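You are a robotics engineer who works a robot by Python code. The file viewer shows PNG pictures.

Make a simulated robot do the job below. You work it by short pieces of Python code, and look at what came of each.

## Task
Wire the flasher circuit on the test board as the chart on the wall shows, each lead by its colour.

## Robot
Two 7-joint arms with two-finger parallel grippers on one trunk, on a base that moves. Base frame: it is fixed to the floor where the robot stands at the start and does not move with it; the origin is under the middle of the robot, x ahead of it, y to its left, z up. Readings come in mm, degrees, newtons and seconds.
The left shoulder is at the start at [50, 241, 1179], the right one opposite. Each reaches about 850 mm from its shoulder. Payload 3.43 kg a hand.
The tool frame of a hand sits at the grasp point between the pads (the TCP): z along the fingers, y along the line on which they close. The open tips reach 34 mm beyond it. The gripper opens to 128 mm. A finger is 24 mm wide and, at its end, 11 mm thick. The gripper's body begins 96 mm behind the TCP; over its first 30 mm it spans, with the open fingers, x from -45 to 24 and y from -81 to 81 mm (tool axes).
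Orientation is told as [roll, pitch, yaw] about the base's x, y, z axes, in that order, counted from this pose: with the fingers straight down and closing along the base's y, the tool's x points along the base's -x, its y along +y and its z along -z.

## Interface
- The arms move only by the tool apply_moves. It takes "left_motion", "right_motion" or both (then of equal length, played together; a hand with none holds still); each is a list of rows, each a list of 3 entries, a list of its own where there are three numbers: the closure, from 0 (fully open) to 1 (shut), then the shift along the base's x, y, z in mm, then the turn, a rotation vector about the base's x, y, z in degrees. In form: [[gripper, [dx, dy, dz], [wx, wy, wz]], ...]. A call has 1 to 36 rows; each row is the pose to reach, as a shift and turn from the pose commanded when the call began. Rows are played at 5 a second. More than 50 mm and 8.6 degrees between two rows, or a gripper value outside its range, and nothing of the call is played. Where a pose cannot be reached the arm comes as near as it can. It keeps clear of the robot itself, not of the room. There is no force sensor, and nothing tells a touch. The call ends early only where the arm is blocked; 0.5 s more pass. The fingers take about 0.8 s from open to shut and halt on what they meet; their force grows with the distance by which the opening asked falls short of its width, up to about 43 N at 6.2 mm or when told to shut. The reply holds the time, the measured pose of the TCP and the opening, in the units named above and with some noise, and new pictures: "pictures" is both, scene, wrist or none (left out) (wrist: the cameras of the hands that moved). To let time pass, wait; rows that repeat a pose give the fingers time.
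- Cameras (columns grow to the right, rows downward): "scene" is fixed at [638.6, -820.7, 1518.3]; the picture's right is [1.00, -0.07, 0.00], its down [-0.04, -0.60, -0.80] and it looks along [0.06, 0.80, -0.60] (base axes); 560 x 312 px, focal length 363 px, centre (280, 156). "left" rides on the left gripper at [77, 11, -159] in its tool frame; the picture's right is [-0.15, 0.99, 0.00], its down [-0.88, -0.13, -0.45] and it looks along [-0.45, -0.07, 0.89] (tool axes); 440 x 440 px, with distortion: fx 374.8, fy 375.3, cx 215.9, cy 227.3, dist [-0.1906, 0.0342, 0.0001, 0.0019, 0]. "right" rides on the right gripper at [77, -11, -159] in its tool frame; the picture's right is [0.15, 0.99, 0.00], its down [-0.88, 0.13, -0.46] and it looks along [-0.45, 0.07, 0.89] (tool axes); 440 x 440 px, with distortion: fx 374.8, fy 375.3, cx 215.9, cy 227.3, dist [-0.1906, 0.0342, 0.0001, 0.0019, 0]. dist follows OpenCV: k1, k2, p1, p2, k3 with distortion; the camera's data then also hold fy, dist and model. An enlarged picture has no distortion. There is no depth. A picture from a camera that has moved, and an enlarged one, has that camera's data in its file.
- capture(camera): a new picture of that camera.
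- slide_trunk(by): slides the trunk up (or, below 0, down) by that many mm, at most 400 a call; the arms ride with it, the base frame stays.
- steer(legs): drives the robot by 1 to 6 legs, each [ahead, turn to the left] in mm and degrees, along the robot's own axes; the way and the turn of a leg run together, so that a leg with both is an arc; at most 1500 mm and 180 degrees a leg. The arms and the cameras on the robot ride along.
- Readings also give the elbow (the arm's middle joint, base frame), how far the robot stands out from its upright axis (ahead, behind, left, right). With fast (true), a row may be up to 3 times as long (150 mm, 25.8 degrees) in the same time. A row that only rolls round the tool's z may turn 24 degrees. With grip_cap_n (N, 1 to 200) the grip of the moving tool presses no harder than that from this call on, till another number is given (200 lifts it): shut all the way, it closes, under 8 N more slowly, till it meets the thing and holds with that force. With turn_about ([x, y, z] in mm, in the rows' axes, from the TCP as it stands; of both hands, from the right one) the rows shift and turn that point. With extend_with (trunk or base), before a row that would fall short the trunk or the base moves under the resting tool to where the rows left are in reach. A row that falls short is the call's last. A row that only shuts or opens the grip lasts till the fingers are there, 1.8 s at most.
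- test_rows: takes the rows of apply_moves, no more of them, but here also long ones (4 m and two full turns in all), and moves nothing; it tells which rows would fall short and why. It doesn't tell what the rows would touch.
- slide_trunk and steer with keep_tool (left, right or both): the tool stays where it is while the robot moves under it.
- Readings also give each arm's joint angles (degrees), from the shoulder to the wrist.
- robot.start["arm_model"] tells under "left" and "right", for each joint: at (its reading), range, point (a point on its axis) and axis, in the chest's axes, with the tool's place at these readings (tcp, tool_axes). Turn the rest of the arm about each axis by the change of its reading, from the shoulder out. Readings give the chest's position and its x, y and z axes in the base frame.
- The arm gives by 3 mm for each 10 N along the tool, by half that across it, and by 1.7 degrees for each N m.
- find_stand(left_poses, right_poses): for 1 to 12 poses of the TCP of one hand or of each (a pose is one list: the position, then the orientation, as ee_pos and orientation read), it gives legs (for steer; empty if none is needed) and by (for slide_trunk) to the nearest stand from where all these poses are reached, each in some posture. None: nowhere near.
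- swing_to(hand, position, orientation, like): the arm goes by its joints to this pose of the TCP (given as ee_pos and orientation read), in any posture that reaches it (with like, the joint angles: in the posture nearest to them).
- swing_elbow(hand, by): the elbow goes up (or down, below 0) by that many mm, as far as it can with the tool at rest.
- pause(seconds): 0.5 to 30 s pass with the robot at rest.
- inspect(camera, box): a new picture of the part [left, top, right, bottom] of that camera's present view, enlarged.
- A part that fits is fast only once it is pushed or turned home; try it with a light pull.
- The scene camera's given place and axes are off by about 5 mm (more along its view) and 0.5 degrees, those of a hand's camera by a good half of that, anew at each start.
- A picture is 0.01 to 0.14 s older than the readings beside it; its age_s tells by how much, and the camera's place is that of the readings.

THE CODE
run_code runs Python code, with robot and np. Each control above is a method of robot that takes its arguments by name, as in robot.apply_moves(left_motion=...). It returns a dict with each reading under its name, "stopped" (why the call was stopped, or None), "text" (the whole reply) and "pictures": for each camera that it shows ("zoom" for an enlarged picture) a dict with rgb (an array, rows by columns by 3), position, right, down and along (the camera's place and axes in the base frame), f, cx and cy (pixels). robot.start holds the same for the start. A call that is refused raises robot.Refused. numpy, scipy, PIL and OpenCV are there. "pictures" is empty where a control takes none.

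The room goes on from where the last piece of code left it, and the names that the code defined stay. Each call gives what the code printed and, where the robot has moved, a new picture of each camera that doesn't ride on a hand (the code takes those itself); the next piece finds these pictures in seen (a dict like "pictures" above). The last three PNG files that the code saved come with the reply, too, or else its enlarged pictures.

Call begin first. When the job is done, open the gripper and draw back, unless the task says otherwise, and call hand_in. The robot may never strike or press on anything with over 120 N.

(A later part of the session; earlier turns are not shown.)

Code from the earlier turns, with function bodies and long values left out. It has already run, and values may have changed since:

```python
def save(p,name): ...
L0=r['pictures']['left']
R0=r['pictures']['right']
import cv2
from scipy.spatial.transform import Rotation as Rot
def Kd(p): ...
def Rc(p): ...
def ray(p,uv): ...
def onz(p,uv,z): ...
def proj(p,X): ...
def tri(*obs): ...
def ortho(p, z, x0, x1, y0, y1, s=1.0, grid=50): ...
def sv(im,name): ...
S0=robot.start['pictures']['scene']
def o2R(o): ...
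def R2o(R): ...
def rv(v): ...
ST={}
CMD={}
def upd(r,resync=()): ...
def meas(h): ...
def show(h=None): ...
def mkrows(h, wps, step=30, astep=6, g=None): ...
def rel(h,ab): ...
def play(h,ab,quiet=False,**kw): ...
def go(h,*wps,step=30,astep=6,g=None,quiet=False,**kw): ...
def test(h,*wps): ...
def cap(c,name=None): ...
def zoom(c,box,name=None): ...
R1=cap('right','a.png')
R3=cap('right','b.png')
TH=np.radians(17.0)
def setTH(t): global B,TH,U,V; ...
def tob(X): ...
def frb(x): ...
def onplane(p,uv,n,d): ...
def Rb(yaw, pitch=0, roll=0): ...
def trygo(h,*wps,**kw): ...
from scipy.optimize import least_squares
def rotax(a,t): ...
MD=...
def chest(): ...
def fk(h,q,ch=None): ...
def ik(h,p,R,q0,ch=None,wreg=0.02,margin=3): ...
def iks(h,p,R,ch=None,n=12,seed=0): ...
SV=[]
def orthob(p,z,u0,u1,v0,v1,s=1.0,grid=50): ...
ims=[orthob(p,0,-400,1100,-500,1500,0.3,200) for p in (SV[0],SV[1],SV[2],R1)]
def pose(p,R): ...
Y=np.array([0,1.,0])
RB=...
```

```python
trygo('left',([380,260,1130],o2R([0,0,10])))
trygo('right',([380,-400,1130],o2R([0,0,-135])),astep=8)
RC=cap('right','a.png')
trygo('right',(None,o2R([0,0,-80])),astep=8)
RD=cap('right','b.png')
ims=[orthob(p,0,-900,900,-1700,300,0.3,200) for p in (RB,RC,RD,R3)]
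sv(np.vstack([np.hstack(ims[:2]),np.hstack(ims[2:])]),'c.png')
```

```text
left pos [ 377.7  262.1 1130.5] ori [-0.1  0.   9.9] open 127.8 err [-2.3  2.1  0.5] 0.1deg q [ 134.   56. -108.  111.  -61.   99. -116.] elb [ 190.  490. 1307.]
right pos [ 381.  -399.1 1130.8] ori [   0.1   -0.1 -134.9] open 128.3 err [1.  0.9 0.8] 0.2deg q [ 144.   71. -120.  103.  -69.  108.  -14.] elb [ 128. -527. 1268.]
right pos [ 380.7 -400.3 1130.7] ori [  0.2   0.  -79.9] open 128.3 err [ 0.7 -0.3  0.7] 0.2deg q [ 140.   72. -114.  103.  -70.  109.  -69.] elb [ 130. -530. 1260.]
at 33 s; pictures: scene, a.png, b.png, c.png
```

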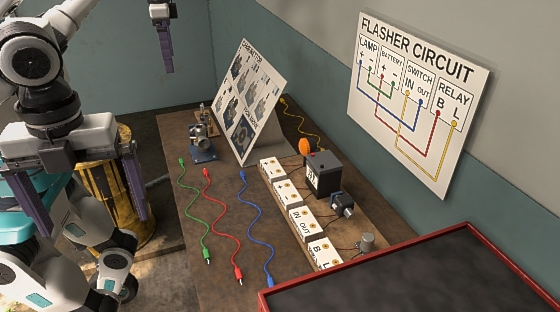

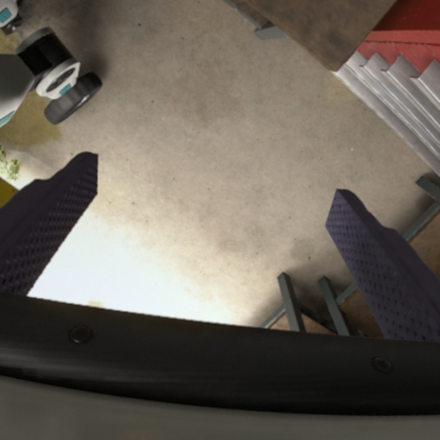

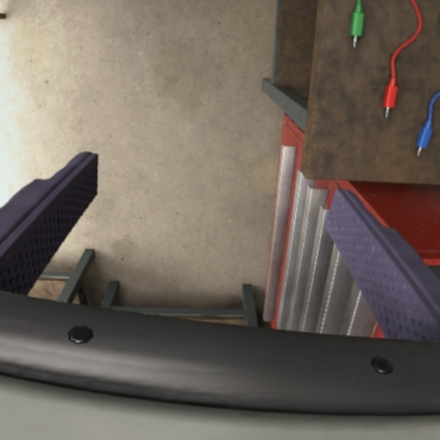

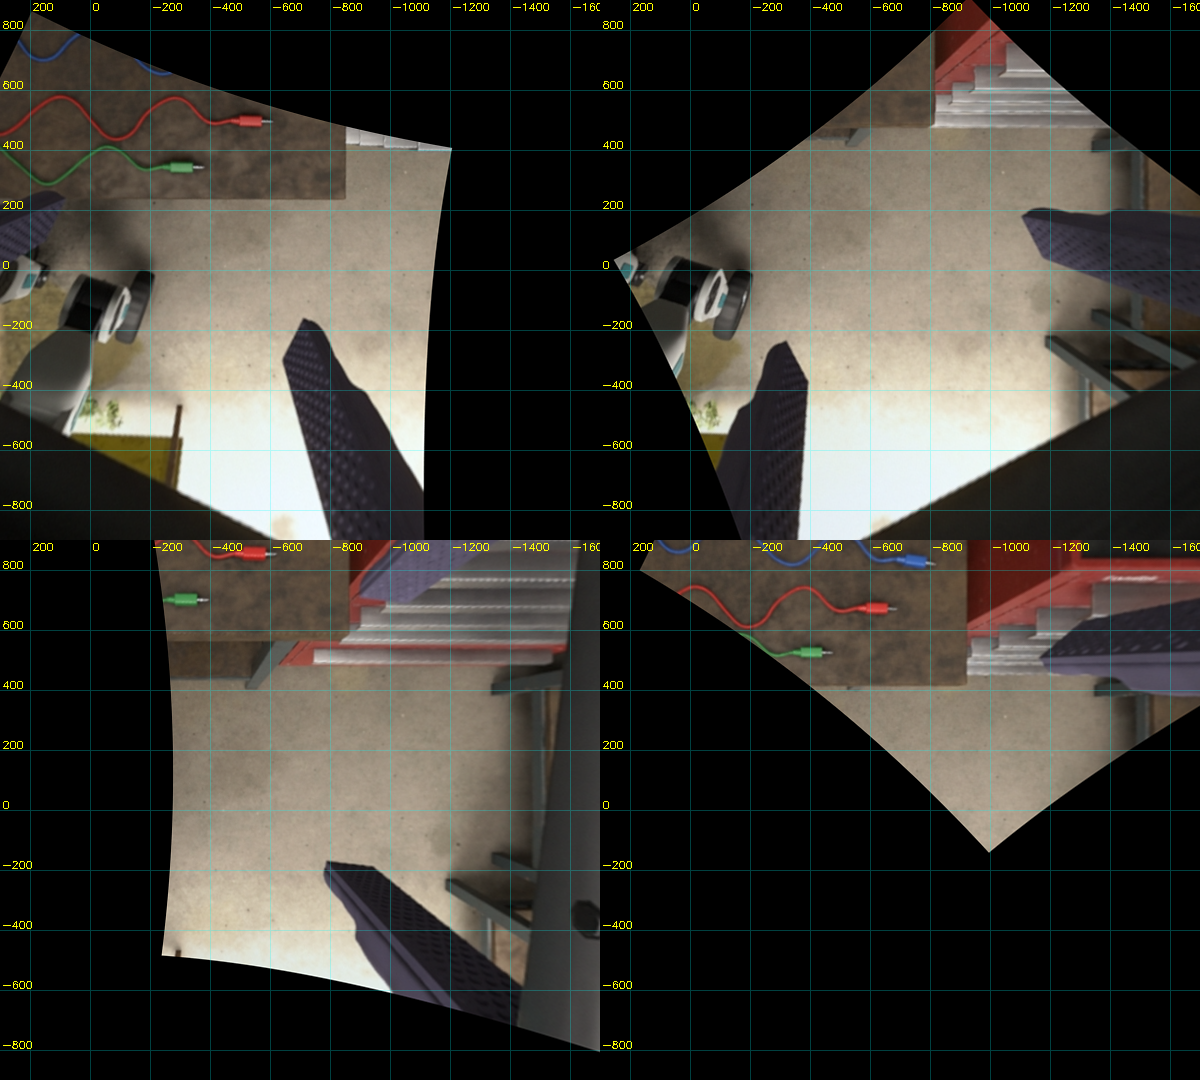

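```python
DN=np.array([0,0,-1.]); UP=-DN
def hd(deg): 
    a=np.radians(deg); return U*np.cos(a)+V*np.sin(a)
def Rpick(pdeg,th=30):
    p=hd(pdeg); t=np.radians(th)
    z=p*np.sin(t)+DN*np.cos(t); x=-p*np.cos(t)+DN*np.sin(t)
    return np.array([x,np.cross(z,x),z]).T
def Rins(hdeg,ph=30):
    f=hd(hdeg); t=np.radians(ph)
    z=f*np.cos(t)+DN*np.sin(t); x=f*np.sin(t)+UP*np.cos(t)
    return np.array([x,np.cross(z,x),z]).T
print(Rpick(-90).T@hd(-90),Rins(0).T@DN)
def chb(u,v,hdg,z=1179):
    return frb([u,v,z]),rv([0,0,hdg+np.degrees(TH)])
tasks={'left':[('pb',[574,-125,820],Rpick(90)),('pr',[469,-74,820],Rpick(90)),('pg',[410,6,820],Rpick(90)),('L+',[672,-140,880],Rins(20)),('B+',[672,-255,880],Rins(0)),('B+',[672,-255,880],Rins(-20))],
'right':[('pb',[525,-521,820],Rpick(-90)),('pr',[463,-471,820],Rpick(-90)),('pg',[407,-386,820],Rpick(-90)),('B-',[672,-300,880],Rins(0)),('OUT',[672,-420,880],Rins(0)),('L',[672,-535,880],Rins(-20))]}
import time
for st in [(50,-280,0),(100,-280,0,1130)]:
    ch=chb(*st); print(st)
    for h in tasks:
        for n,b,R in tasks[h]:
            s=iks(h,frb(b)-R[:,2]*28,R,ch,n=6)
            print(h,n,[(round(a),q.round().astype(int).tolist(),int(e[2])) for a,q,e in s[:2]])
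```

```text
[-0.9 -0.   0.5] [-0.9  0.   0.5]
(50, -280, 0)
left pb [(15, [97, -1, -132, 64, -78, 82, -30], 1204), (3, [69, 7, -79, 64, 50, -112, 143], 1069)]
left pr [(24, [95, 19, -120, 99, -96, 91, -10], 1193), (3, [72, 25, -92, 99, 65, -112, 164], 1091)]
left pg [(10, [79, 42, -104, 118, -113, 105, -11], 1128), (3, [69, 43, -92, 118, 62, -112, 166], 1093)]
left L+ [(27, [37, 14, -54, 97, -19, -88, -110], 941), (23, [55, 22, -78, 97, -2, -92, -91], 1014)]
left B+ [(36, [56, 17, -80, 96, -1, -79, -99], 1010), (35, [41, 12, -62, 96, -12, -77, -116], 951)]
left B+ [(43, [58, 30, -81, 101, 7, -55, -111], 1033), (43, [49, 28, -69, 101, 6, -56, -121], 996)]
right pb [(24, [96, 21, -123, 89, -95, 87, -22], 1200), (3, [69, 27, -84, 89, 56, -112, 149], 1077)]
right pr [(25, [95, 17, -121, 99, -94, 90, -8], 1197), (3, [73, 23, -93, 99, 66, -112, 167], 1092)]
right pg [(23, [99, 0, -123, 99, -83, 86, 4], 1215)]
right B- [(36, [59, 16, -84, 95, 1, -79, -96], 1024), (34, [41, 11, -62, 95, -12, -77, -116], 951)]
right OUT [(37, [40, 32, -61, 107, -3, -70, -114], 978), (37, [51, 36, -75, 107, 1, -70, -103], 1020)]
right L [(35, [36, 35, -53, 106, -8, -80, -107], 973), (34, [49, 40, -70, 106, -1, -81, -95], 1020)]
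(100, -280, 0, 1130)
left pb [(24, [103, 7, -123, 83, -82, 89, -20], 1188), (3, [81, 14, -93, 83, 72, -112, 158], 1083)]
left pr []
left pg []
left L+ [(17, [98, 18, -122, 112, -147, 92, 127], 1162), (16, [24, 5, -41, 112, 148, 93, 51], 853)]
left B+ [(25, [41, 13, -63, 110, -11, -90, -117], 906), (24, [66, 19, -87, 110, 6, -91, -92], 1006)]
left B+ [(28, [61, 33, -81, 116, 10, -66, -110], 1000), (28, [50, 31, -69, 116, 8, -68, -120], 959)]
right pb [(20, [99, 28, -117, 104, -95, 95, -15], 1167), (3, [81, 32, -94, 104, 72, -112, 162], 1086)]
right pr []
right pg [(13, [121, -10, -131, 111, -63, 70, 6], 1272)]
right B- [(25, [41, 12, -63, 109, -11, -90, -117], 905), (24, [66, 18, -88, 109, 7, -91, -92], 1007)]
right OUT [(22, [42, 36, -61, 122, 0, -82, -113], 943), (22, [55, 40, -75, 122, 4, -81, -102], 989)]
right L [(23, [38, 40, -53, 121, -4, -92, -107], 941), (23, [51, 46, -70, 121, 3, -92, -95], 991)]
at 33 s; pictures: none, as the robot has not moved
```

```python
def best(h,p,R,q0,ch):
    m=MD[h]; lo=m['rng'][:,0]; hi=m['rng'][:,1]
    def f(q):
        pp,RR,_=fk(h,q,ch); mg=np.minimum(q-lo,hi-q)
        return np.concatenate([pp-p,Rot.from_matrix(RR@R.T).as_rotvec(degrees=True)*4,0.03*np.maximum(0,35-mg)])
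    s=least_squares(f,np.array(q0,float),bounds=(lo,hi),max_nfev=60)
    q=s.x; return np.min(np.minimum(q-lo,hi-q)),q,np.linalg.norm(s.fun[:6])
qp=[95,17,-121,99,-94,90,-8]; qi=[98,18,-122,100,-140,80,100]
for ph in (35,45):
  for st in [(0,-280,0),(60,-280,0),(0,-200,0),(60,-200,0),(60,-200,-15)]:
    ch=chb(*st); out=[]
    for h,n,b,R,q0 in [('left','pb',[574,-125,820],Rpick(90,ph),qp),('left','pr',[469,-74,820],Rpick(90,ph),qp),('left','pg',[410,6,820],Rpick(90,ph),qp),
        ('left','L+',[672,-140,870],Rins(10,ph),qi),('left','B+',[672,-255,870],Rins(-20,ph),qi),('left','IN',[672,-370,870],Rins(-30,ph),qi),('left','L',[672,-535,870],Rins(-40,ph),qi),
        ('right','pb',[525,-521,820],Rpick(-90,ph),qp),('right','pr',[463,-471,820],Rpick(-90,ph),qp),('right','pg',[407,-386,820],Rpick(-90,ph),qp),
        ('right','B-',[672,-300,870],Rins(25,ph),qi),('right','OUT',[672,-420,870],Rins(15,ph),qi),('right','B',[672,-490,870],Rins(0,ph),qi),('right','L',[672,-535,870],Rins(-15,ph),qi)]:
        mg,q,e=best(h,frb(b)-R[:,2]*28,R,q0,ch); out.append(f"{h[0]}{n}:{mg:.0f}"+('' if e<2 else f'(x{e:.0f})'))
    print(ph,st,' '.join(out))
```

```text
35 (0, -280, 0) lpb:15 lpr:22 lpg:21 lL+:12 lB+:6 lIN:13 lL:1 rpb:23 rpr:22 rpg:20 rB-:9 rOUT:6 rB:3 rL:8
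35 (60, -280, 0) lpb:20 lpr:23 lpg:20 lL+:9 lB+:0 lIN:6 lL:9 rpb:22 rpr:23 rpg:21 rB-:2 rOUT:0 rB:0(x4) rL:3
35 (0, -200, 0) lpb:0(x13) lpr:19 lpg:23 lL+:18 lB+:11 lIN:16 lL:0(x56) rpb:24 rpr:22 rpg:23 rB-:15 rOUT:13 rB:4 rL:5
35 (60, -200, 0) lpb:9 lpr:20 lpg:22 lL+:16 lB+:6 lIN:11 lL:0(x28) rpb:22 rpr:22 rpg:23 rB-:7 rOUT:7 rB:0 rL:0
35 (60, -200, -15) lpb:20 lpr:22 lpg:20 lL+:14 lB+:1 lIN:6 lL:13 rpb:24 rpr:23 rpg:19 rB-:15 rOUT:14 rB:4 rL:5
45 (0, -280, 0) lpb:0(x3) lpr:15 lpg:17 lL+:27 lB+:31 lIN:29 lL:0(x18) rpb:16 rpr:15 rpg:12 rB-:34 rOUT:29 rB:24 rL:25
45 (60, -280, 0) lpb:12 lpr:16 lpg:17 lL+:23 lB+:22 lIN:29 lL:5 rpb:17 rpr:16 rpg:13 rB-:24 rOUT:20 rB:17 rL:19
45 (0, -200, 0) lpb:0(x33) lpr:11 lpg:16 lL+:31 lB+:29 lIN:13 lL:0(x72) rpb:19 rpr:17 rpg:16 rB-:35 rOUT:34 rB:27 rL:25
45 (60, -200, 0) lpb:0(x3) lpr:13 lpg:18 lL+:28 lB+:26 lIN:18 lL:0(x45) rpb:17 rpr:17 rpg:17 rB-:25 rOUT:24 rB:19 rL:18
45 (60, -200, -15) lpb:11 lpr:17 lpg:17 lL+:23 lB+:19 lIN:26 lL:11 rpb:18 rpr:16 rpg:11 rB-:37 rOUT:34 rB:27 rL:25
at 33 s; pictures: none, as the robot has not moved
```

```python
trygo('right',([400,-280,1130],o2R([0,0,-70])))
def base():
    x,y,h=ST['robot x, y, heading']; b=tob([x,y,0]); return np.array([b[0],b[1],h-np.degrees(TH)])
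def steer(legs,**kw):
    r=robot.steer(legs=[[float(a),float(b)] for a,b in legs],**kw); upd(r,('left','right'))
    print('stopped',r['stopped'],'base',base(),'stands',ST['stands out']); return r
r=steer([[0,-63.7],[284,0],[0,80.7]])
print(r['text'])
```

```text
right pos [ 400.9 -280.6 1132.1] ori [  0.    0.2 -69.9] open 128.3 err [ 0.9 -0.6  2.1] 0.2deg q [ 136.   55. -113.  106.  -62.   99.  -62.] elb [ 189. -485. 1310.]
stopped None base [  46.8 -278.7    0.4] stands [481.0, 280.0, 556.0, 556.0]
time_s: 43.5
left_ee_pos: [411.3, 107.6, 1130.8]
left_orientation: [-0.1, 0.1, 27.2]
left_opening: 127.8
left_joint angles: [134.3, 56.1, -108.2, 111.1, -60.8, 99.4, -116.5]
left_elbow: [163.9, 268.7, 1307.4]
right_ee_pos: [591.8, -402.6, 1131.7]
right_orientation: [0.1, 0.1, -52.8]
right_opening: 128.3
right_joint angles: [136.1, 55.6, -112.9, 106.1, -61.7, 98.7, -62.4]
right_elbow: [448.9, -663.6, 1310.8]
trunk travel left (down, up): [-351.0, 50.0]
robot x, y, heading: [126.2, -252.8, 17.4]
stands out: [481.0, 280.0, 556.0, 556.0]
chest position: [127.8, -255.1, 1179.5]
chest axes: [[0.9554, 0.2954, 0.0], [-0.2954, 0.9554, 0.0], [0.0, 0.0, 1.0]]
at 44 s; pictures: scene
```

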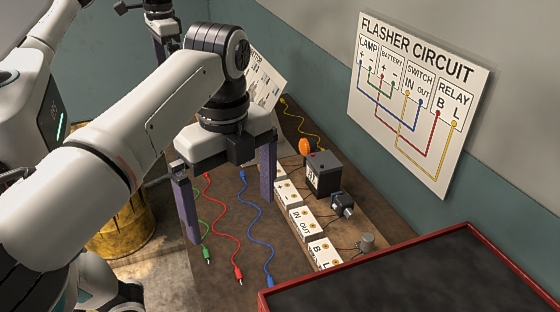

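```python
CAMT={'left':np.array([77,11,-159.]),'right':np.array([77,-11,-159.])}
CAMR={}
for h,p in (('left',L0),('right',R0)):
    Rt=o2R(robot.start[h+'_orientation']); CAMR[h]=Rt.T@Rc(p); print(h,(Rt.T@(p['position']-np.array(robot.start[h+'_ee_pos']))), np.round(CAMR[h],3).tolist())
def aim(h,Xb,R,dist,uv=(216,170)):
    n=np.array([(uv[0]-215.9)/375,(uv[1]-227.3)/375,1]); n/=np.linalg.norm(n)
    return frb(Xb)-R@(CAMR[h]@n)*dist-R@CAMT[h]
def Rt(heading,tilt,spin=0):
    # fingers tilted toward heading by tilt from vertical; spin 0: camera under/behind, 180: camera on top
    return Rpick(heading,tilt)@rv([0,0,spin])
def showb(h):
    p,R=meas(h); print(h,'bench',tob(p),'z-axis',np.round(tob(R[:,2]),3).tolist(),'open',ST[h+'_opening'],'err',p-CMD[h][0],'q',np.array(ST[h+'_joint angles']).round(0),'elbow',tob(ST[h+'_elbow']).round(0))
show=lambda h=None:[showb(x) for x in ([h] if h else ['left','right'])]
VW=[]
def view(h,Xb,R,dist,uv=(216,170)):
    p=aim(h,Xb,R,dist,uv); print('to',tob(p))
    if trygo(h,(p,R),astep=8):
        robot.pause(seconds=0.5)
        im=cap(h); VW.append((h,im)); return im
def sheet(ps,name,cols=3):
    ims=[p['rgb'] if isinstance(p,dict) else p for p in ps if p is not None]
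    H=max(i.shape[0] for i in ims); W=max(i.shape[1] for i in ims)
    ims=[np.pad(i,((0,H-i.shape[0]),(0,W-i.shape[1]),(0,0))) for i in ims]
    while len(ims)%cols: ims.append(np.zeros_like(ims[0]))
    sv(np.vstack([np.hstack(ims[i:i+cols]) for i in range(0,len(ims),cols)]),name)
for a in [([672,-450,850],Rt(-40,5),380),([672,-470,850],Rt(-80,15),380),([672,-330,850],Rt(-90,10),380),([672,-330,850],Rt(0,15,90),380),([672,-400,850],Rt(10,30,150),380),([672,-400,850],Rt(0,45,180),380)]:
    print(tob(aim('right',*a)))
ims=[view('right',*a) for a in [([672,-450,850],Rt(-40,5),380),([672,-470,850],Rt(-80,15),380),([672,-330,850],Rt(-90,10),380)]]
sheet(ims,'a.png')
```

```text
left [  77.9   11.1 -159.3] [[-0.147, -0.88, -0.452], [0.989, -0.131, -0.066], [-0.001, -0.456, 0.89]]
right [  76.9  -12.1 -159.7] [[0.147, -0.881, -0.45], [0.989, 0.131, 0.067], [-0.0, -0.455, 0.89]]
[ 622.5 -417.3 1047.2]
[ 649.3 -380.3 1034. ]
[ 665.2 -254.1 1041.3]
[ 613.3 -288.5 1043. ]
[ 595.9 -386.4 1040.9]
[ 558.8 -393.2 1021.9]
to [ 622.5 -417.3 1047.2]
right bench [ 621.7 -417.  1047.4] z-axis [0.064, -0.059, -0.996] open 128.3 err [-0.8  0.1  0.2] q [ 112.   18. -110.   67.  -71.   87.  -95.] elbow [ 378. -601. 1289.]
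to [ 649.3 -380.3 1034. ]
right bench [ 649.4 -380.5 1034.6] z-axis [0.045, -0.251, -0.967] open 128.3 err [ 0.2 -0.1  0.6] q [ 109.   -1. -118.   43.  -70.   94.  -61.] elbow [ 396. -495. 1270.]
to [ 665.2 -254.1 1041.3]
NOT DONE: right hand would fall short: row 1 (row 1: the arm is stretched; short by 74.0 mm and 7.0 degrees; no clear posture reaches the last pose from here; it does with the base 100.0 mm ahead and 0.0 to the left; it does with the tool turned by [26.0, -14.0, 4.0] degrees about the base axes; with extend_with the robot looks for a place from which the rows are in reach)
at 48 s; pictures: scene, a.png
```

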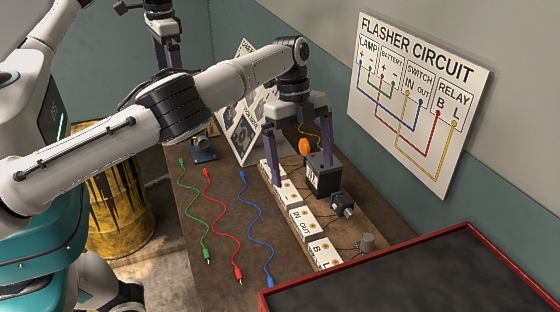

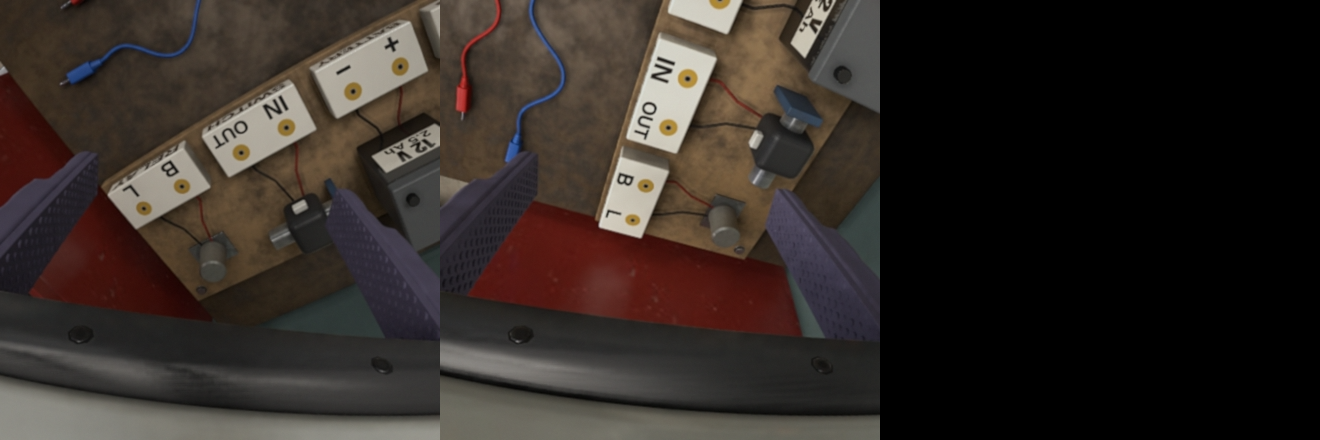

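```python
ims=[view('right',*a) for a in [([672,-330,850],Rt(0,15,90),380),([672,-400,850],Rt(10,30,150),380),([672,-400,850],Rt(10,50,180),380),([672,-280,850],Rt(35,50,180),350),([672,-480,850],Rt(-10,50,180),320),([672,-400,850],Rt(60,45,180),350)]]
sheet(ims,'a.png')
```

```text
to [ 613.3 -288.5 1043. ]
right bench [ 613.3 -288.9 1042.2] z-axis [0.261, 0.002, -0.965] open 128.3 err [ 0.2 -0.4 -0.8] q [ 116.    6. -114.   72.  -72.   73.  -29.] elbow [ 382. -533. 1310.]
to [ 595.9 -386.4 1040.9]
right bench [ 596.  -386.4 1040.5] z-axis [0.493, 0.093, -0.865] open 128.3 err [ 0.1  0.  -0.4] q [ 127.   28. -125.  105.  -90.   53.   36.] elbow [ 330. -652. 1340.]
to [ 545.  -415.5 1011.4]
right bench [ 545.4 -415.8 1012.4] z-axis [0.758, 0.138, -0.637] open 128.3 err [ 0.4 -0.2  1. ] q [ 118.   43. -124.  133. -140.   62.  100.] elbow [ 315. -718. 1282.]
to [ 577.2 -339.8  985.9]
right bench [ 576.7 -338.8  987.5] z-axis [0.633, 0.438, -0.639] open 128.3 err [-0.7  0.8  1.6] q [ 110.   40. -122.  120. -139.   38.   76.] elbow [ 338. -704. 1258.]
to [ 578.  -459.4  960.4]
right bench [ 577.1 -459.7  960.4] z-axis [0.755, -0.136, -0.641] open 128.3 err [-0.7 -0.6 -0. ] q [ 102.   39. -117.  124. -144.   79.  108.] elbow [ 346. -702. 1221.]
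to [ 617.5 -483.7  995.2]
right bench [ 618.2 -483.6  994.6] z-axis [0.351, 0.615, -0.706] open 128.3 err [ 0.7  0.3 -0.6] q [ 102.   58. -109.   92.  -55.   43.  -42.] elbow [ 276. -776. 1206.]
at 61 s; pictures: scene, a.png
```

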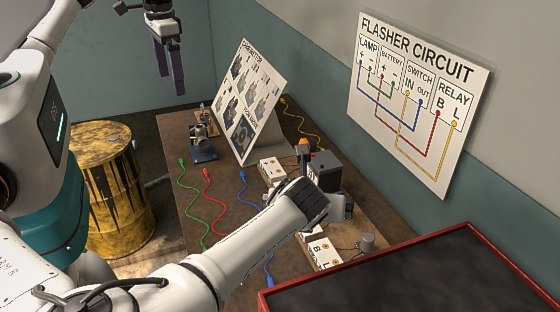

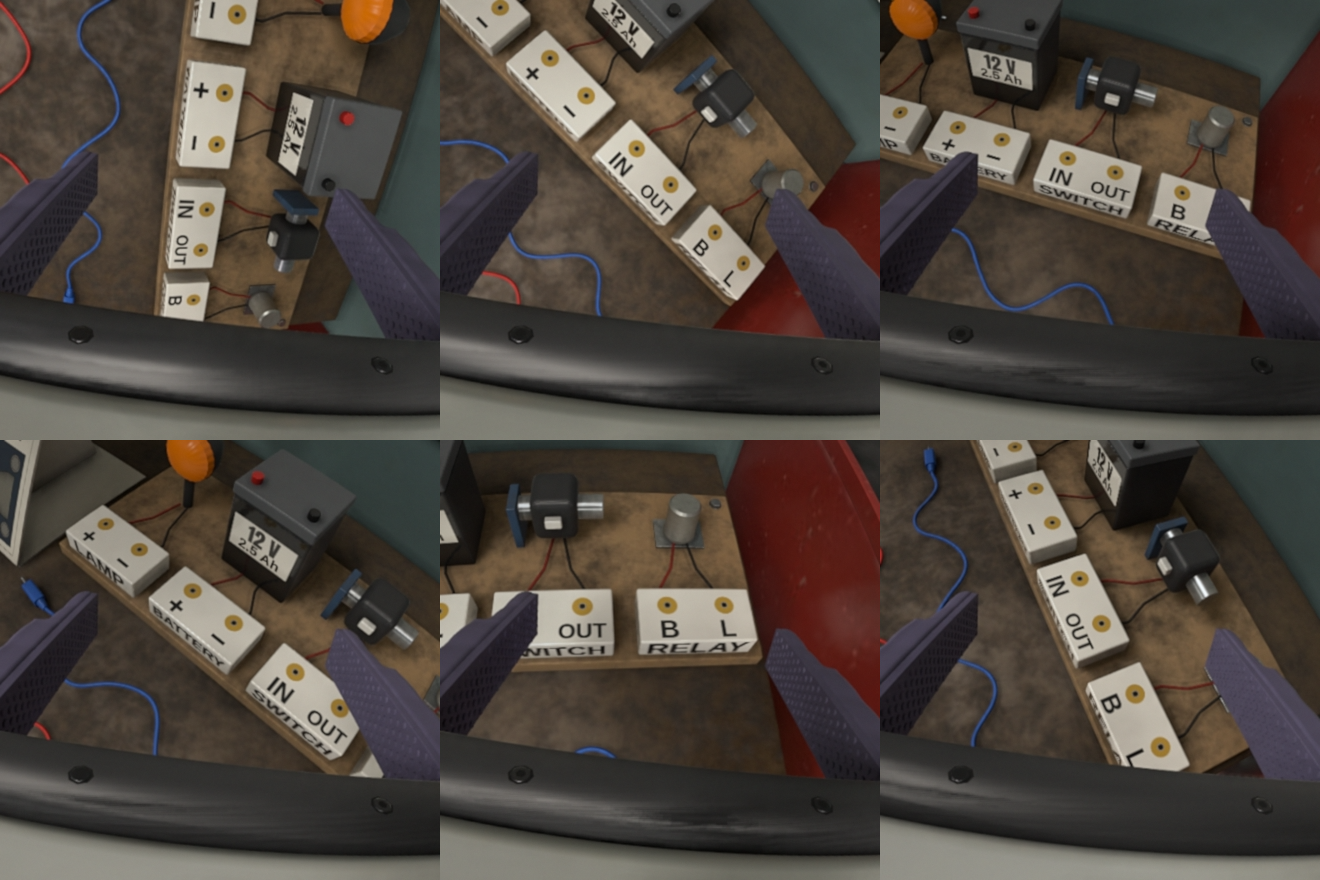

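```python
trygo('right',(frb([520,-560,1060]),Rt(30,35,150)),astep=8)
trygo('left',(frb([450,-60,1100]),Rt(10,5,0)),astep=8)
ims=[view('left',*a) for a in [([672,-230,850],Rt(0,10,0),370),([672,-200,850],Rt(50,15,0),370),([672,-250,850],Rt(0,20,-90),370),([672,-230,850],Rt(-10,35,-160),370),([672,-170,850],Rt(10,50,180),330),([672,-280,850],Rt(-30,50,180),330)]]
sheet(ims,'a.png')
```

```text
right bench [ 519.1 -560.7 1059.2] z-axis [0.5, 0.284, -0.818] open 128.3 err [-0.7 -0.9 -0.8] q [ 127.   77. -116.  122.  -87.   61.  -14.] elbow [ 171. -820. 1226.]
left bench [ 448.4  -61.3 1098.5] z-axis [0.081, 0.022, -0.996] open 127.8 err [-1.2 -1.7 -1.5] q [ 130.   49. -108.  113.  -67.   91. -110.] elbow [ 263.  184. 1314.]
to [ 600.2 -224.2 1032.2]
left bench [ 598.7 -223.8 1030.7] z-axis [0.174, 0.005, -0.985] open 127.8 err [-1.6 -0.1 -1.5] q [ 112.   14. -109.   76.  -74.   78. -121.] elbow [ 382.   19. 1290.]
to [ 611.4 -263.2 1025.3]
left bench [ 611.3 -263.1 1025.1] z-axis [0.164, 0.2, -0.966] open 127.8 err [-0.1  0.  -0.2] q [ 112.   -4. -115.   58.  -71.   85.  -74.] elbow [ 386.  -78. 1287.]
to [ 600.9 -289.  1028.4]
left bench [ 600.1 -287.6 1029. ] z-axis [0.345, 0.004, -0.938] open 127.8 err [-1.1  1.1  0.6] q [ 119.    3. -118.   79.  -75.   66.  -20.] elbow [ 371.  -36. 1318.]
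to [ 588.3 -234.3 1027.1]
left bench [ 586.9 -233.5 1026. ] z-axis [0.567, -0.102, -0.817] open 127.8 err [-1.6  0.4 -1.1] q [ 128.   16. -127.  106.  -98.   48.   63.] elbow [ 340.   32. 1354.]
to [ 573.3 -191.5  969.3]
left bench [ 572.8 -190.6  969.5] z-axis [0.756, 0.133, -0.641] open 127.8 err [-0.7  0.7  0.2] q [ 117.   12. -129.  116. -129.   72.  127.] elbow [ 374.   15. 1305.]
to [ 582.6 -233.   969.3]
left bench [ 582.3 -234.1  969. ] z-axis [0.663, -0.378, -0.647] open 127.8 err [ 0.  -1.1 -0.3] q [ 110.   32. -125.  117. -145.   42.   89.] elbow [ 353.  112. 1265.]
at 76 s; pictures: scene, a.png
```

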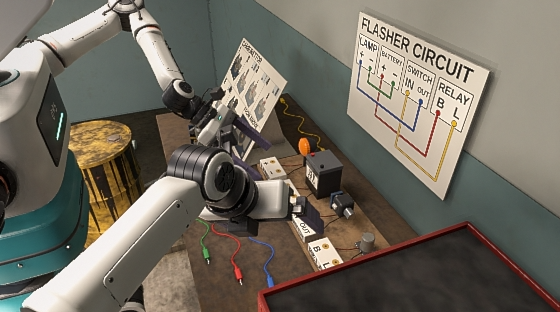

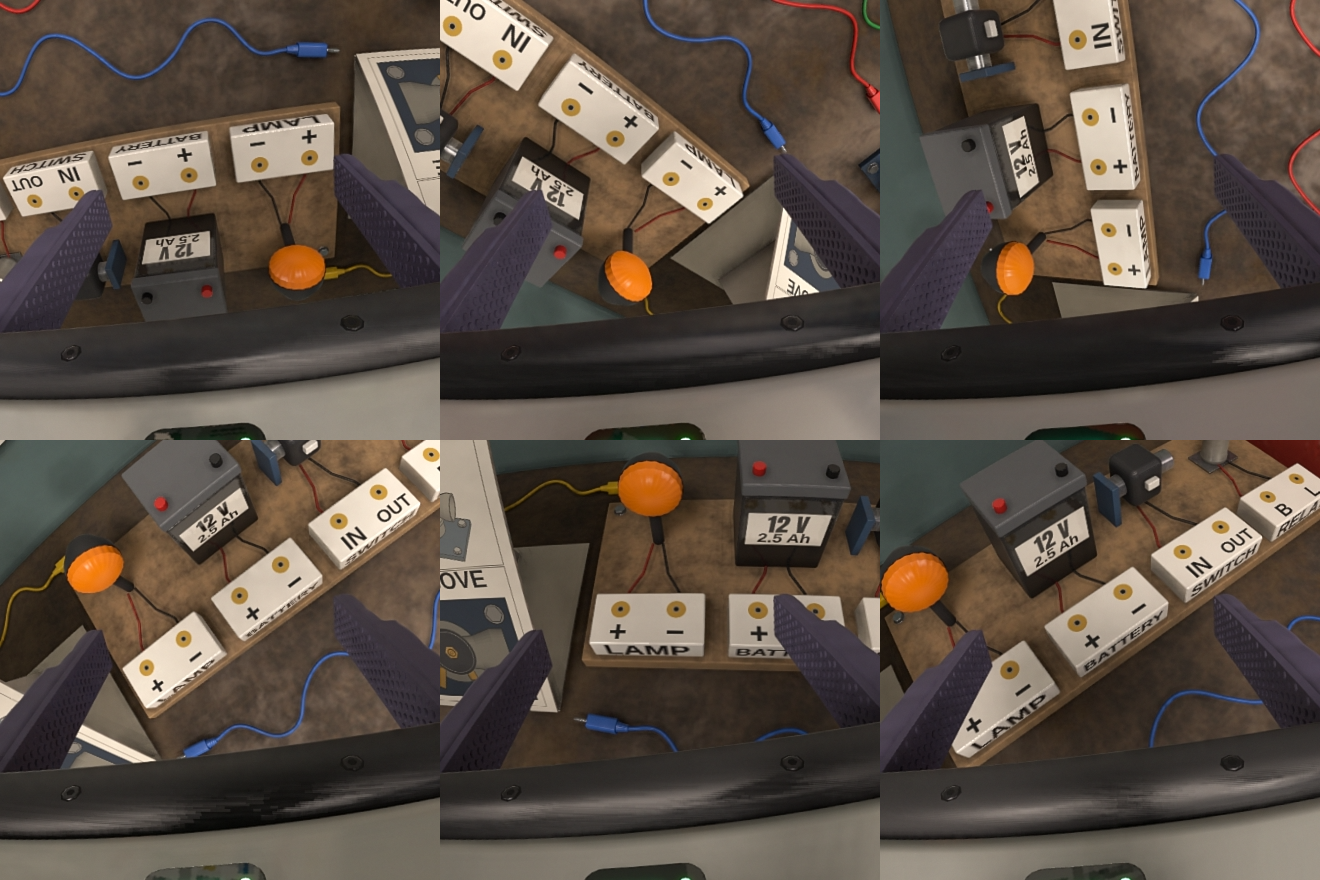

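```python
from scipy import ndimage as ndi
NAMES=['L+','L-','B+','B-','IN','OUT','RB','RL']
SOC={n:frb([672,-130-120*(i//2)-48*(i%2),852]) for i,n in enumerate(NAMES)}
def discs(p,amin=30):
    hsv=cv2.cvtColor(p['rgb'],cv2.COLOR_RGB2HSV)
    m=(hsv[...,0]>=15)&(hsv[...,0]<=28)&(hsv[...,1]>115)&(hsv[...,2]>120)
    m=ndi.binary_fill_holes(ndi.binary_closing(m,iterations=1))
    lab,n=ndi.label(m); out=[]
    for i in range(1,n+1):
        mm=lab==i; a=mm.sum()
        if a<amin: continue
        ring=ndi.binary_dilation(mm,iterations=4)&~ndi.binary_dilation(mm,iterations=2)
        if np.mean((hsv[...,1][ring]<70)&(hsv[...,2][ring]>130))<0.9: continue
        ys,xs=np.nonzero(mm)
        if xs.min()<2 or ys.min()<2 or xs.max()>m.shape[1]-3 or ys.max()>m.shape[0]-3: continue
        out.append((xs.mean(),ys.mean(),a))
    return np.array(out).reshape(-1,3)
for h,p in VW:
    d=discs(p); print(h,[tob(onz(p,x[:2],852))[:2].round(0).tolist() for x in d])
```

```text
right [[666.0, -250.0], [666.0, -300.0], [666.0, -370.0], [666.0, -419.0], [666.0, -489.0], [666.0, -539.0]]
right [[665.0, -370.0], [665.0, -419.0], [665.0, -489.0], [665.0, -538.0]]
right [[667.0, -182.0], [667.0, -252.0], [666.0, -301.0], [666.0, -371.0], [666.0, -420.0], [666.0, -489.0]]
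right [[669.0, -249.0], [669.0, -299.0], [669.0, -369.0], [669.0, -418.0], [669.0, -488.0], [670.0, -538.0]]
right [[673.0, -177.0], [673.0, -249.0], [673.0, -299.0], [673.0, -370.0], [673.0, -419.0], [673.0, -490.0]]
right [[672.0, -127.0], [672.0, -177.0], [672.0, -249.0], [672.0, -299.0], [672.0, -370.0]]
right [[674.0, -489.0], [674.0, -539.0], [674.0, -417.0]]
right [[668.0, -169.0], [668.0, -241.0], [668.0, -292.0], [668.0, -363.0], [669.0, -413.0], [669.0, -484.0], [669.0, -534.0]]
left [[668.0, -136.0], [669.0, -185.0], [669.0, -255.0], [670.0, -304.0], [671.0, -423.0]]
left [[668.0, -422.0], [668.0, -373.0], [668.0, -303.0], [667.0, -254.0], [667.0, -185.0], [666.0, -136.0]]
left [[671.0, -374.0], [670.0, -305.0], [670.0, -256.0], [669.0, -187.0], [669.0, -138.0]]
left [[670.0, -422.0], [670.0, -374.0], [669.0, -304.0], [669.0, -255.0], [668.0, -186.0], [668.0, -137.0]]
left [[672.0, -138.0], [672.0, -187.0], [673.0, -257.0]]
left [[673.0, -545.0], [673.0, -496.0], [672.0, -426.0], [672.0, -376.0], [671.0, -306.0], [670.0, -257.0], [670.0, -187.0]]
at 76 s; pictures: none, as the robot has not moved
```

```python
SOCb={n:np.array([668,-134-120*(i//2)-50*(i%2),848.]) for i,n in enumerate(NAMES)}
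OBS=[]
for k,(h,p) in enumerate(VW):
    for x in discs(p):
        b=tob(onz(p,x[:2],848)); j=np.argmin([np.linalg.norm(b-SOCb[n]) for n in NAMES]); OBS.append((k,j,x[:2]))
CAL={'left':np.zeros(6),'right':np.zeros(6),'scene':np.zeros(6)}
def corr(p,c):
    q=dict(p); R=Rc(p); 
    # orthonormalise
    u_,_,vt=np.linalg.svd(R); R=u_@vt
    q['position']=np.array(p['position'])+R@c[:3]; R2=R@rv(c[3:])
    q['right'],q['down'],q['along']=R2.T; return q
nv=len(VW)
def res(x):
    cl={'left':x[:6],'right':x[6:12]}; P=x[12:36].reshape(8,3); pv=x[36:].reshape(nv,6); r=[]
    cams=[corr(corr(p,cl[h]),pv[k]) for k,(h,p) in enumerate(VW)]
    for k,j,uv in OBS: r.append((proj(cams[k],P[j])[0]-uv)/0.25)
    r=np.concatenate(r)
    return np.concatenate([r,x[:3]/3,x[3:6]/.35,x[6:9]/3,x[9:12]/.35,(pv[:,:3]/0.5).ravel(),(pv[:,3:]/0.1).ravel()])
x0=np.concatenate([np.zeros(12),np.concatenate([frb(SOCb[n]) for n in NAMES]),np.zeros(nv*6)])
s=least_squares(res,x0)
x=s.x; CAL['left']=x[:6]; CAL['right']=x[6:12]
np.set_printoptions(precision=2)
print(CAL, 'rms px',np.sqrt(np.mean(s.fun[:2*len(OBS)]**2))*0.25)
cov=np.linalg.inv(s.jac.T@s.jac); sd=np.sqrt(np.diag(cov)); print(sd[:15])
for j,n in enumerate(NAMES): SOC[n]=x[12+3*j:15+3*j]; print(n,tob(SOC[n]))
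print(x[36:].reshape(nv,6).std(0))
np.set_printoptions(precision=1)
```

```text
{'left': array([-0.67,  1.64,  0.09,  0.04,  0.01,  0.4 ]), 'right': array([-0.68,  0.58,  4.55, -0.3 ,  0.27, -0.02]), 'scene': array([0., 0., 0., 0., 0., 0.])} rms px 0.055435467351854374
[0.74 1.01 0.87 0.17 0.12 0.13 0.76 0.89 0.85 0.14 0.11 0.12 0.65 0.72 1.2 ]
L+ [ 665.83 -138.77  858.5 ]
L- [ 665.93 -186.96  858.4 ]
B+ [ 666.06 -255.19  858.22]
B- [ 666.11 -303.34  858.24]
IN [ 666.3  -371.53  858.11]
OUT [ 666.39 -419.67  858.06]
RB [ 666.47 -487.98  858.07]
RL [ 666.7  -536.32  857.71]
[0.24 0.27 0.14 0.07 0.06 0.04]
at 76 s; pictures: none, as the robot has not moved
```

```python
def C(h,p): return corr(p,CAL[h])
def capc(h,name=None): return C(h,cap(h,name))
def zoomc(h,box,name=None):
    # zoom camera may be re-aimed: apply the correction in the frame of the plain camera
    full=cap(h); z=zoom(h,box,name); fc=C(h,full)
    Rf=Rc(corr(full,np.zeros(6))); D=Rc(fc)@Rf.T
    q=dict(z); q['position']=np.array(z['position'])+(fc['position']-np.array(full['position']))
    q['right'],q['down'],q['along']=(D@Rc(z)).T
    return q
def zoomat(h,X,half=45,name=None):
    full=capc(h); uv=proj(full,X)[0]; W=full['rgb'].shape[1]; H=full['rgb'].shape[0]
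    cx=np.clip(uv[0],half,W-half); cy=np.clip(uv[1],half,H-half)
    return zoomc(h,[cx-half,cy-half,cx+half,cy+half],name)
VC=[C(h,p) for h,p in VW]
print(len(VC))
X,e=tri((VC[8],(313,50)),(VC[9],(333,135)),(VC[10],(325,267)),(VC[12],(161,283)),(VC[5],(34,153)))
print(tob(X),e)
PB=X
trygo('left',(frb([560,-200,1000]),Rt(10,35,180)),astep=8)
trygo('left',(frb([560,-200,1000]),Rt(40,25,-90)),(frb([570,-200,960]),Rpick(90,30)),astep=8)
A1=zoomat('left',PB,50,'a.png'); A0=capc('left','b.png')
print({k:v for k,v in A1.items() if k!='rgb'}); print({k:v for k,v in A0.items() if k!='rgb'})
```

```text
14
[ 574.2 -123.8  821.2] [1.9 1.4 0.1 1.  0.4]
left bench [ 559.8 -200.1  999.5] z-axis [0.562, 0.101, -0.821] open 127.8 err [-0.2 -0.2 -0.5] q [ 116.   19. -116.  111. -108.   72.  105.] elbow [ 369.   48. 1305.]
left bench [ 569.2 -199.   959.8] z-axis [-0.002, 0.495, -0.869] open 127.8 err [-1.1  0.7 -0.2] q [ 103.   -5. -118.   59.  -79.   99.  -32.] elbow [ 397.  -81. 1239.]
{'position': array([ 635.5, -166.1, 1060.9]), 'right': array([-1. , -0.2,  0.1]), 'down': array([-0. ,  0.6,  0.8]), 'along': array([-0.2,  0.8, -0.5]), 'f': 1575.5, 'cx': 255.3, 'cy': 618.1, 'age_s': 0.028}
{'position': array([ 635.5, -166.1, 1060.9]), 'right': array([-1. , -0.2,  0.1]), 'down': array([-0. ,  0.6,  0.8]), 'along': array([-0.2,  0.8, -0.5]), 'f': 374.8, 'cx': 215.9, 'cy': 227.3, 'fy': 375.3, 'dist': array([-0.2,  0. ,  0. ,  0. ,  0. ]), 'model': 'radial', 'age_s': 0.028}
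at 81 s; pictures: scene, a.png, b.png
```

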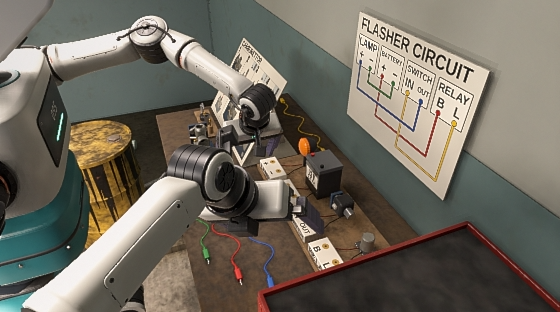

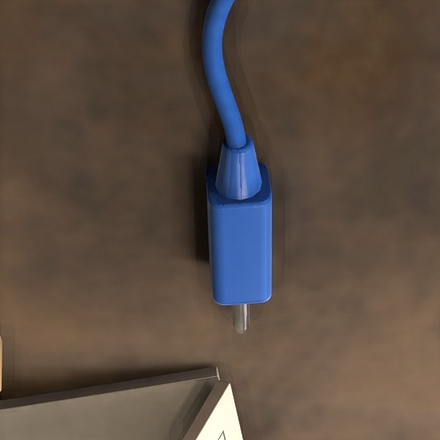

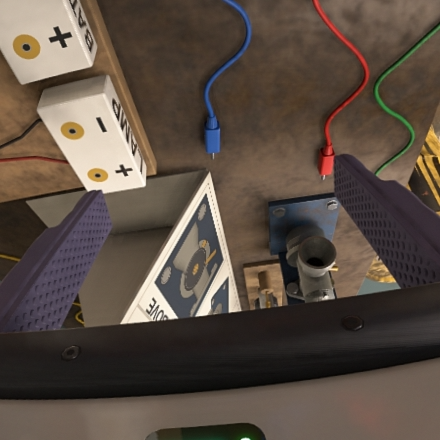

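```python
def zoomc(h,box,name=None): return C(h,zoom(h,box,name))
def grip(h,opening,n=1,**kw):
    g=float(np.clip(1-opening/128.,0,1)); p,R=CMD[h]
    return play(h,[(p,R,g)]*n,**kw)
def zoomat(h,X,half=45,name=None):
    p,R=meas(h); cam=dict(position=p+R@CAMT[h],f=374.8,fy=375.3,cx=215.9,cy=227.3,dist=L0['dist'])
    cam['right'],cam['down'],cam['along']=(R@CAMR[h]).T
    uv=proj(C(h,cam),X)[0]
    cx=np.clip(uv[0],half,440-half); cy=np.clip(uv[1],half,440-half)
    return zoomc(h,[round(cx-half),round(cy-half),round(cx+half),round(cy+half)],name)
def big(p,name=None,k=2,marks=None,grid=True):
    im=cv2.resize(p['rgb'],None,fx=k,fy=k,interpolation=cv2.INTER_CUBIC)
    if grid:
        for t in range(0,max(p['rgb'].shape[:2]),20):
            tt=int((t+.5)*k-.5); l=10 if t%100==0 else 5
            cv2.line(im,(tt,0),(tt,l),(255,255,0),1); cv2.line(im,(0,tt),(l,tt),(255,255,0),1)
    if marks is not None:
        for uv in proj(p,marks):
            c=(int(round((uv[0]+.5)*k-.5)),int(round((uv[1]+.5)*k-.5))); cv2.drawMarker(im,c,(0,255,0),cv2.MARKER_CROSS,9,1)
    if name: sv(im,name)
    return im
grip('left',34)
trygo('left',(frb([574,-175,885]),Rpick(90,40)))
A2=zoomat('left',PB,45)
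trygo('right',(aim('right',[574,-124,830],Rt(70,40,180),480),Rt(70,40,180)))
A3=zoomat('right',frb([574,-135,840]),37)
A4=capc('right')
sheet([big(A1),big(A2)],'a.png',2); sheet([big(A3),big(A4)],'b.png',2)
```

```text
left bench [ 569.3 -199.2  959.6] z-axis [-0.001, 0.5, -0.866] open 34.4 err [-0.9  0.6 -0.4] q [ 103.   -6. -118.   59.  -79.   99.  -32.] elbow [ 399.  -83. 1241.]
left bench [ 574.  -174.   883.5] z-axis [-0.005, 0.64, -0.768] open 34.4 err [-0.3  0.9 -1.5] q [  93.  -11. -126.   50.  -85.   98.  -33.] elbow [ 398. -117. 1182.]
NOT DONE: right hand would fall short: row 1 (row 1: the arm would meet the other arm; short by 114.0 mm and 9.0 degrees; the last pose is in reach with the trunk moved by -150.0 mm; with extend_with the robot looks for a place from which the rows are in reach)
at 84 s; pictures: scene, a.png, b.png
```

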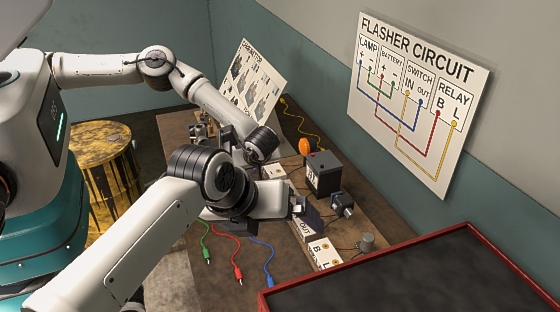

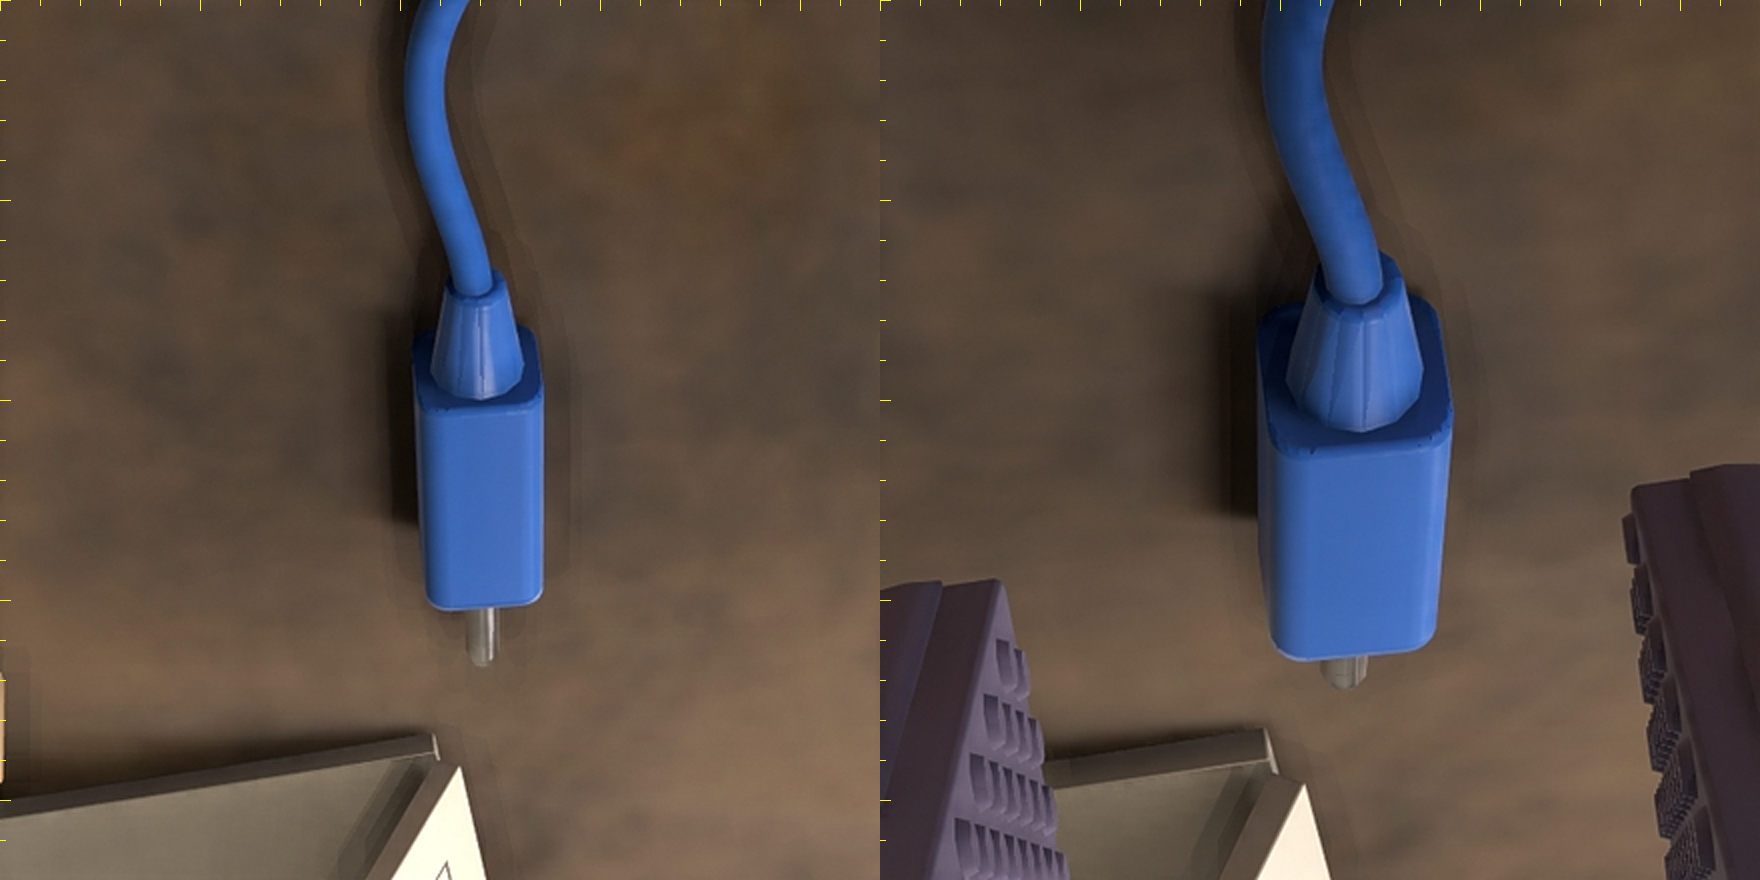

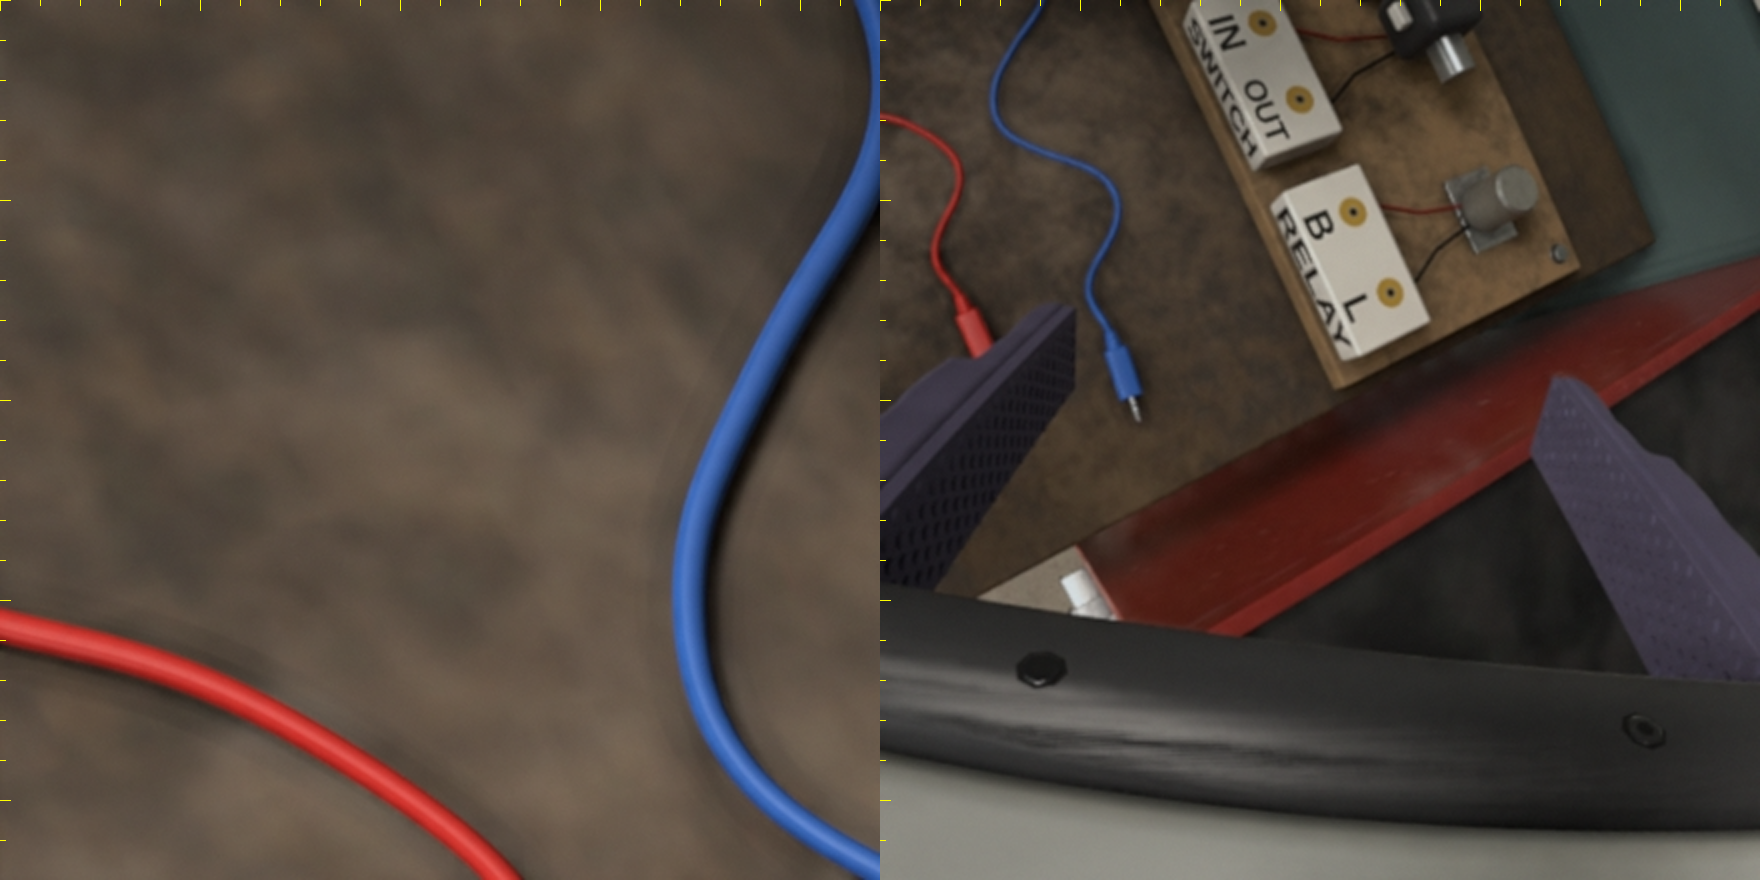

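```python
def hp(im):
    g=im.astype(np.float32).mean(2); return cv2.GaussianBlur(g,(0,0),1.2)-cv2.GaussianBlur(g,(0,0),6)
def bmask(im):
    hsv=cv2.cvtColor(im,cv2.COLOR_RGB2HSV); m=(hsv[...,0]<25)&(hsv[...,0]>4)&(hsv[...,1]<140)&(hsv[...,2]>35)&(hsv[...,2]<150)
    return ndi.binary_erosion(m,iterations=10)
allv=VC+[A0,A4]
for z in np.arange(808,821,1.):
    O=[orthob(p,z,480,600,-560,-110,1.0,0) for p in allv]; H=[hp(o) for o in O]; M=[bmask(o) for o in O]
    num=0;d1=0;d2=0
    for i in range(len(O)):
        for j in range(i):
            m=M[i]&M[j]
            if m.sum()>500: num+=(H[i][m]*H[j][m]).sum(); d1+=(H[i][m]**2).sum(); d2+=(H[j][m]**2).sum()
    print(z,round(num/np.sqrt(d1*d2),3),end='; ')
print()
h2=lambda a,b:((a+.5)/2-.5,(b+.5)/2-.5)
for n,a,b in (('rear',(483,408),(482,455)),('front',(485,609),(475,658)),('tip',(482,658),(464,678)),('relief',(473,283),(474,280))):
    X,e=tri((A1,h2(*a)),(A2,h2(*b))); print(n,tob(X),e)
for z in (826,827,828): print(z,[tob(onz(A2,h2(*a),z)) for a in ((385,450),(572,430),(392,640),(558,630),(482,455),(475,658))])
```

```text
808.0 0.289; 809.0 0.311; 810.0 0.332; 811.0 0.362; 812.0 0.396; 813.0 0.431; 814.0 0.457; 815.0 0.484; 816.0 0.53; 817.0 0.535; 818.0 0.541; 819.0 0.543; 820.0 0.542; 
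rear [ 569.4 -136.1  829.3] [0.2 0.2]
front [ 572.8 -108.8  828.6] [0.4 0.4]
tip [574.5 -95.4 822.5] [0.4 0.4]
relief [ 568.4 -144.9  821.9] [0.4 0.4]
826 [array([ 575.6, -133.4,  826. ]), array([ 563.2, -132.4,  826. ]), array([ 578.3, -108.6,  826. ]), array([ 566.3, -106.6,  826. ]), array([ 569.4, -131. ,  826. ]), array([ 572.6, -104.3,  826. ])]
827 [array([ 575.5, -134.9,  827. ]), array([ 563.2, -133.9,  827. ]), array([ 578.2, -110.3,  827. ]), array([ 566.2, -108.3,  827. ]), array([ 569.3, -132.6,  827. ]), array([ 572.6, -106. ,  827. ])]
828 [array([ 575.4, -136.4,  828. ]), array([ 563.2, -135.5,  828. ]), array([ 578.1, -112.1,  828. ]), array([ 566.2, -110. ,  828. ]), array([ 569.3, -134.1,  828. ]), array([ 572.5, -107.8,  828. ])]
at 84 s; pictures: none, as the robot has not moved
```

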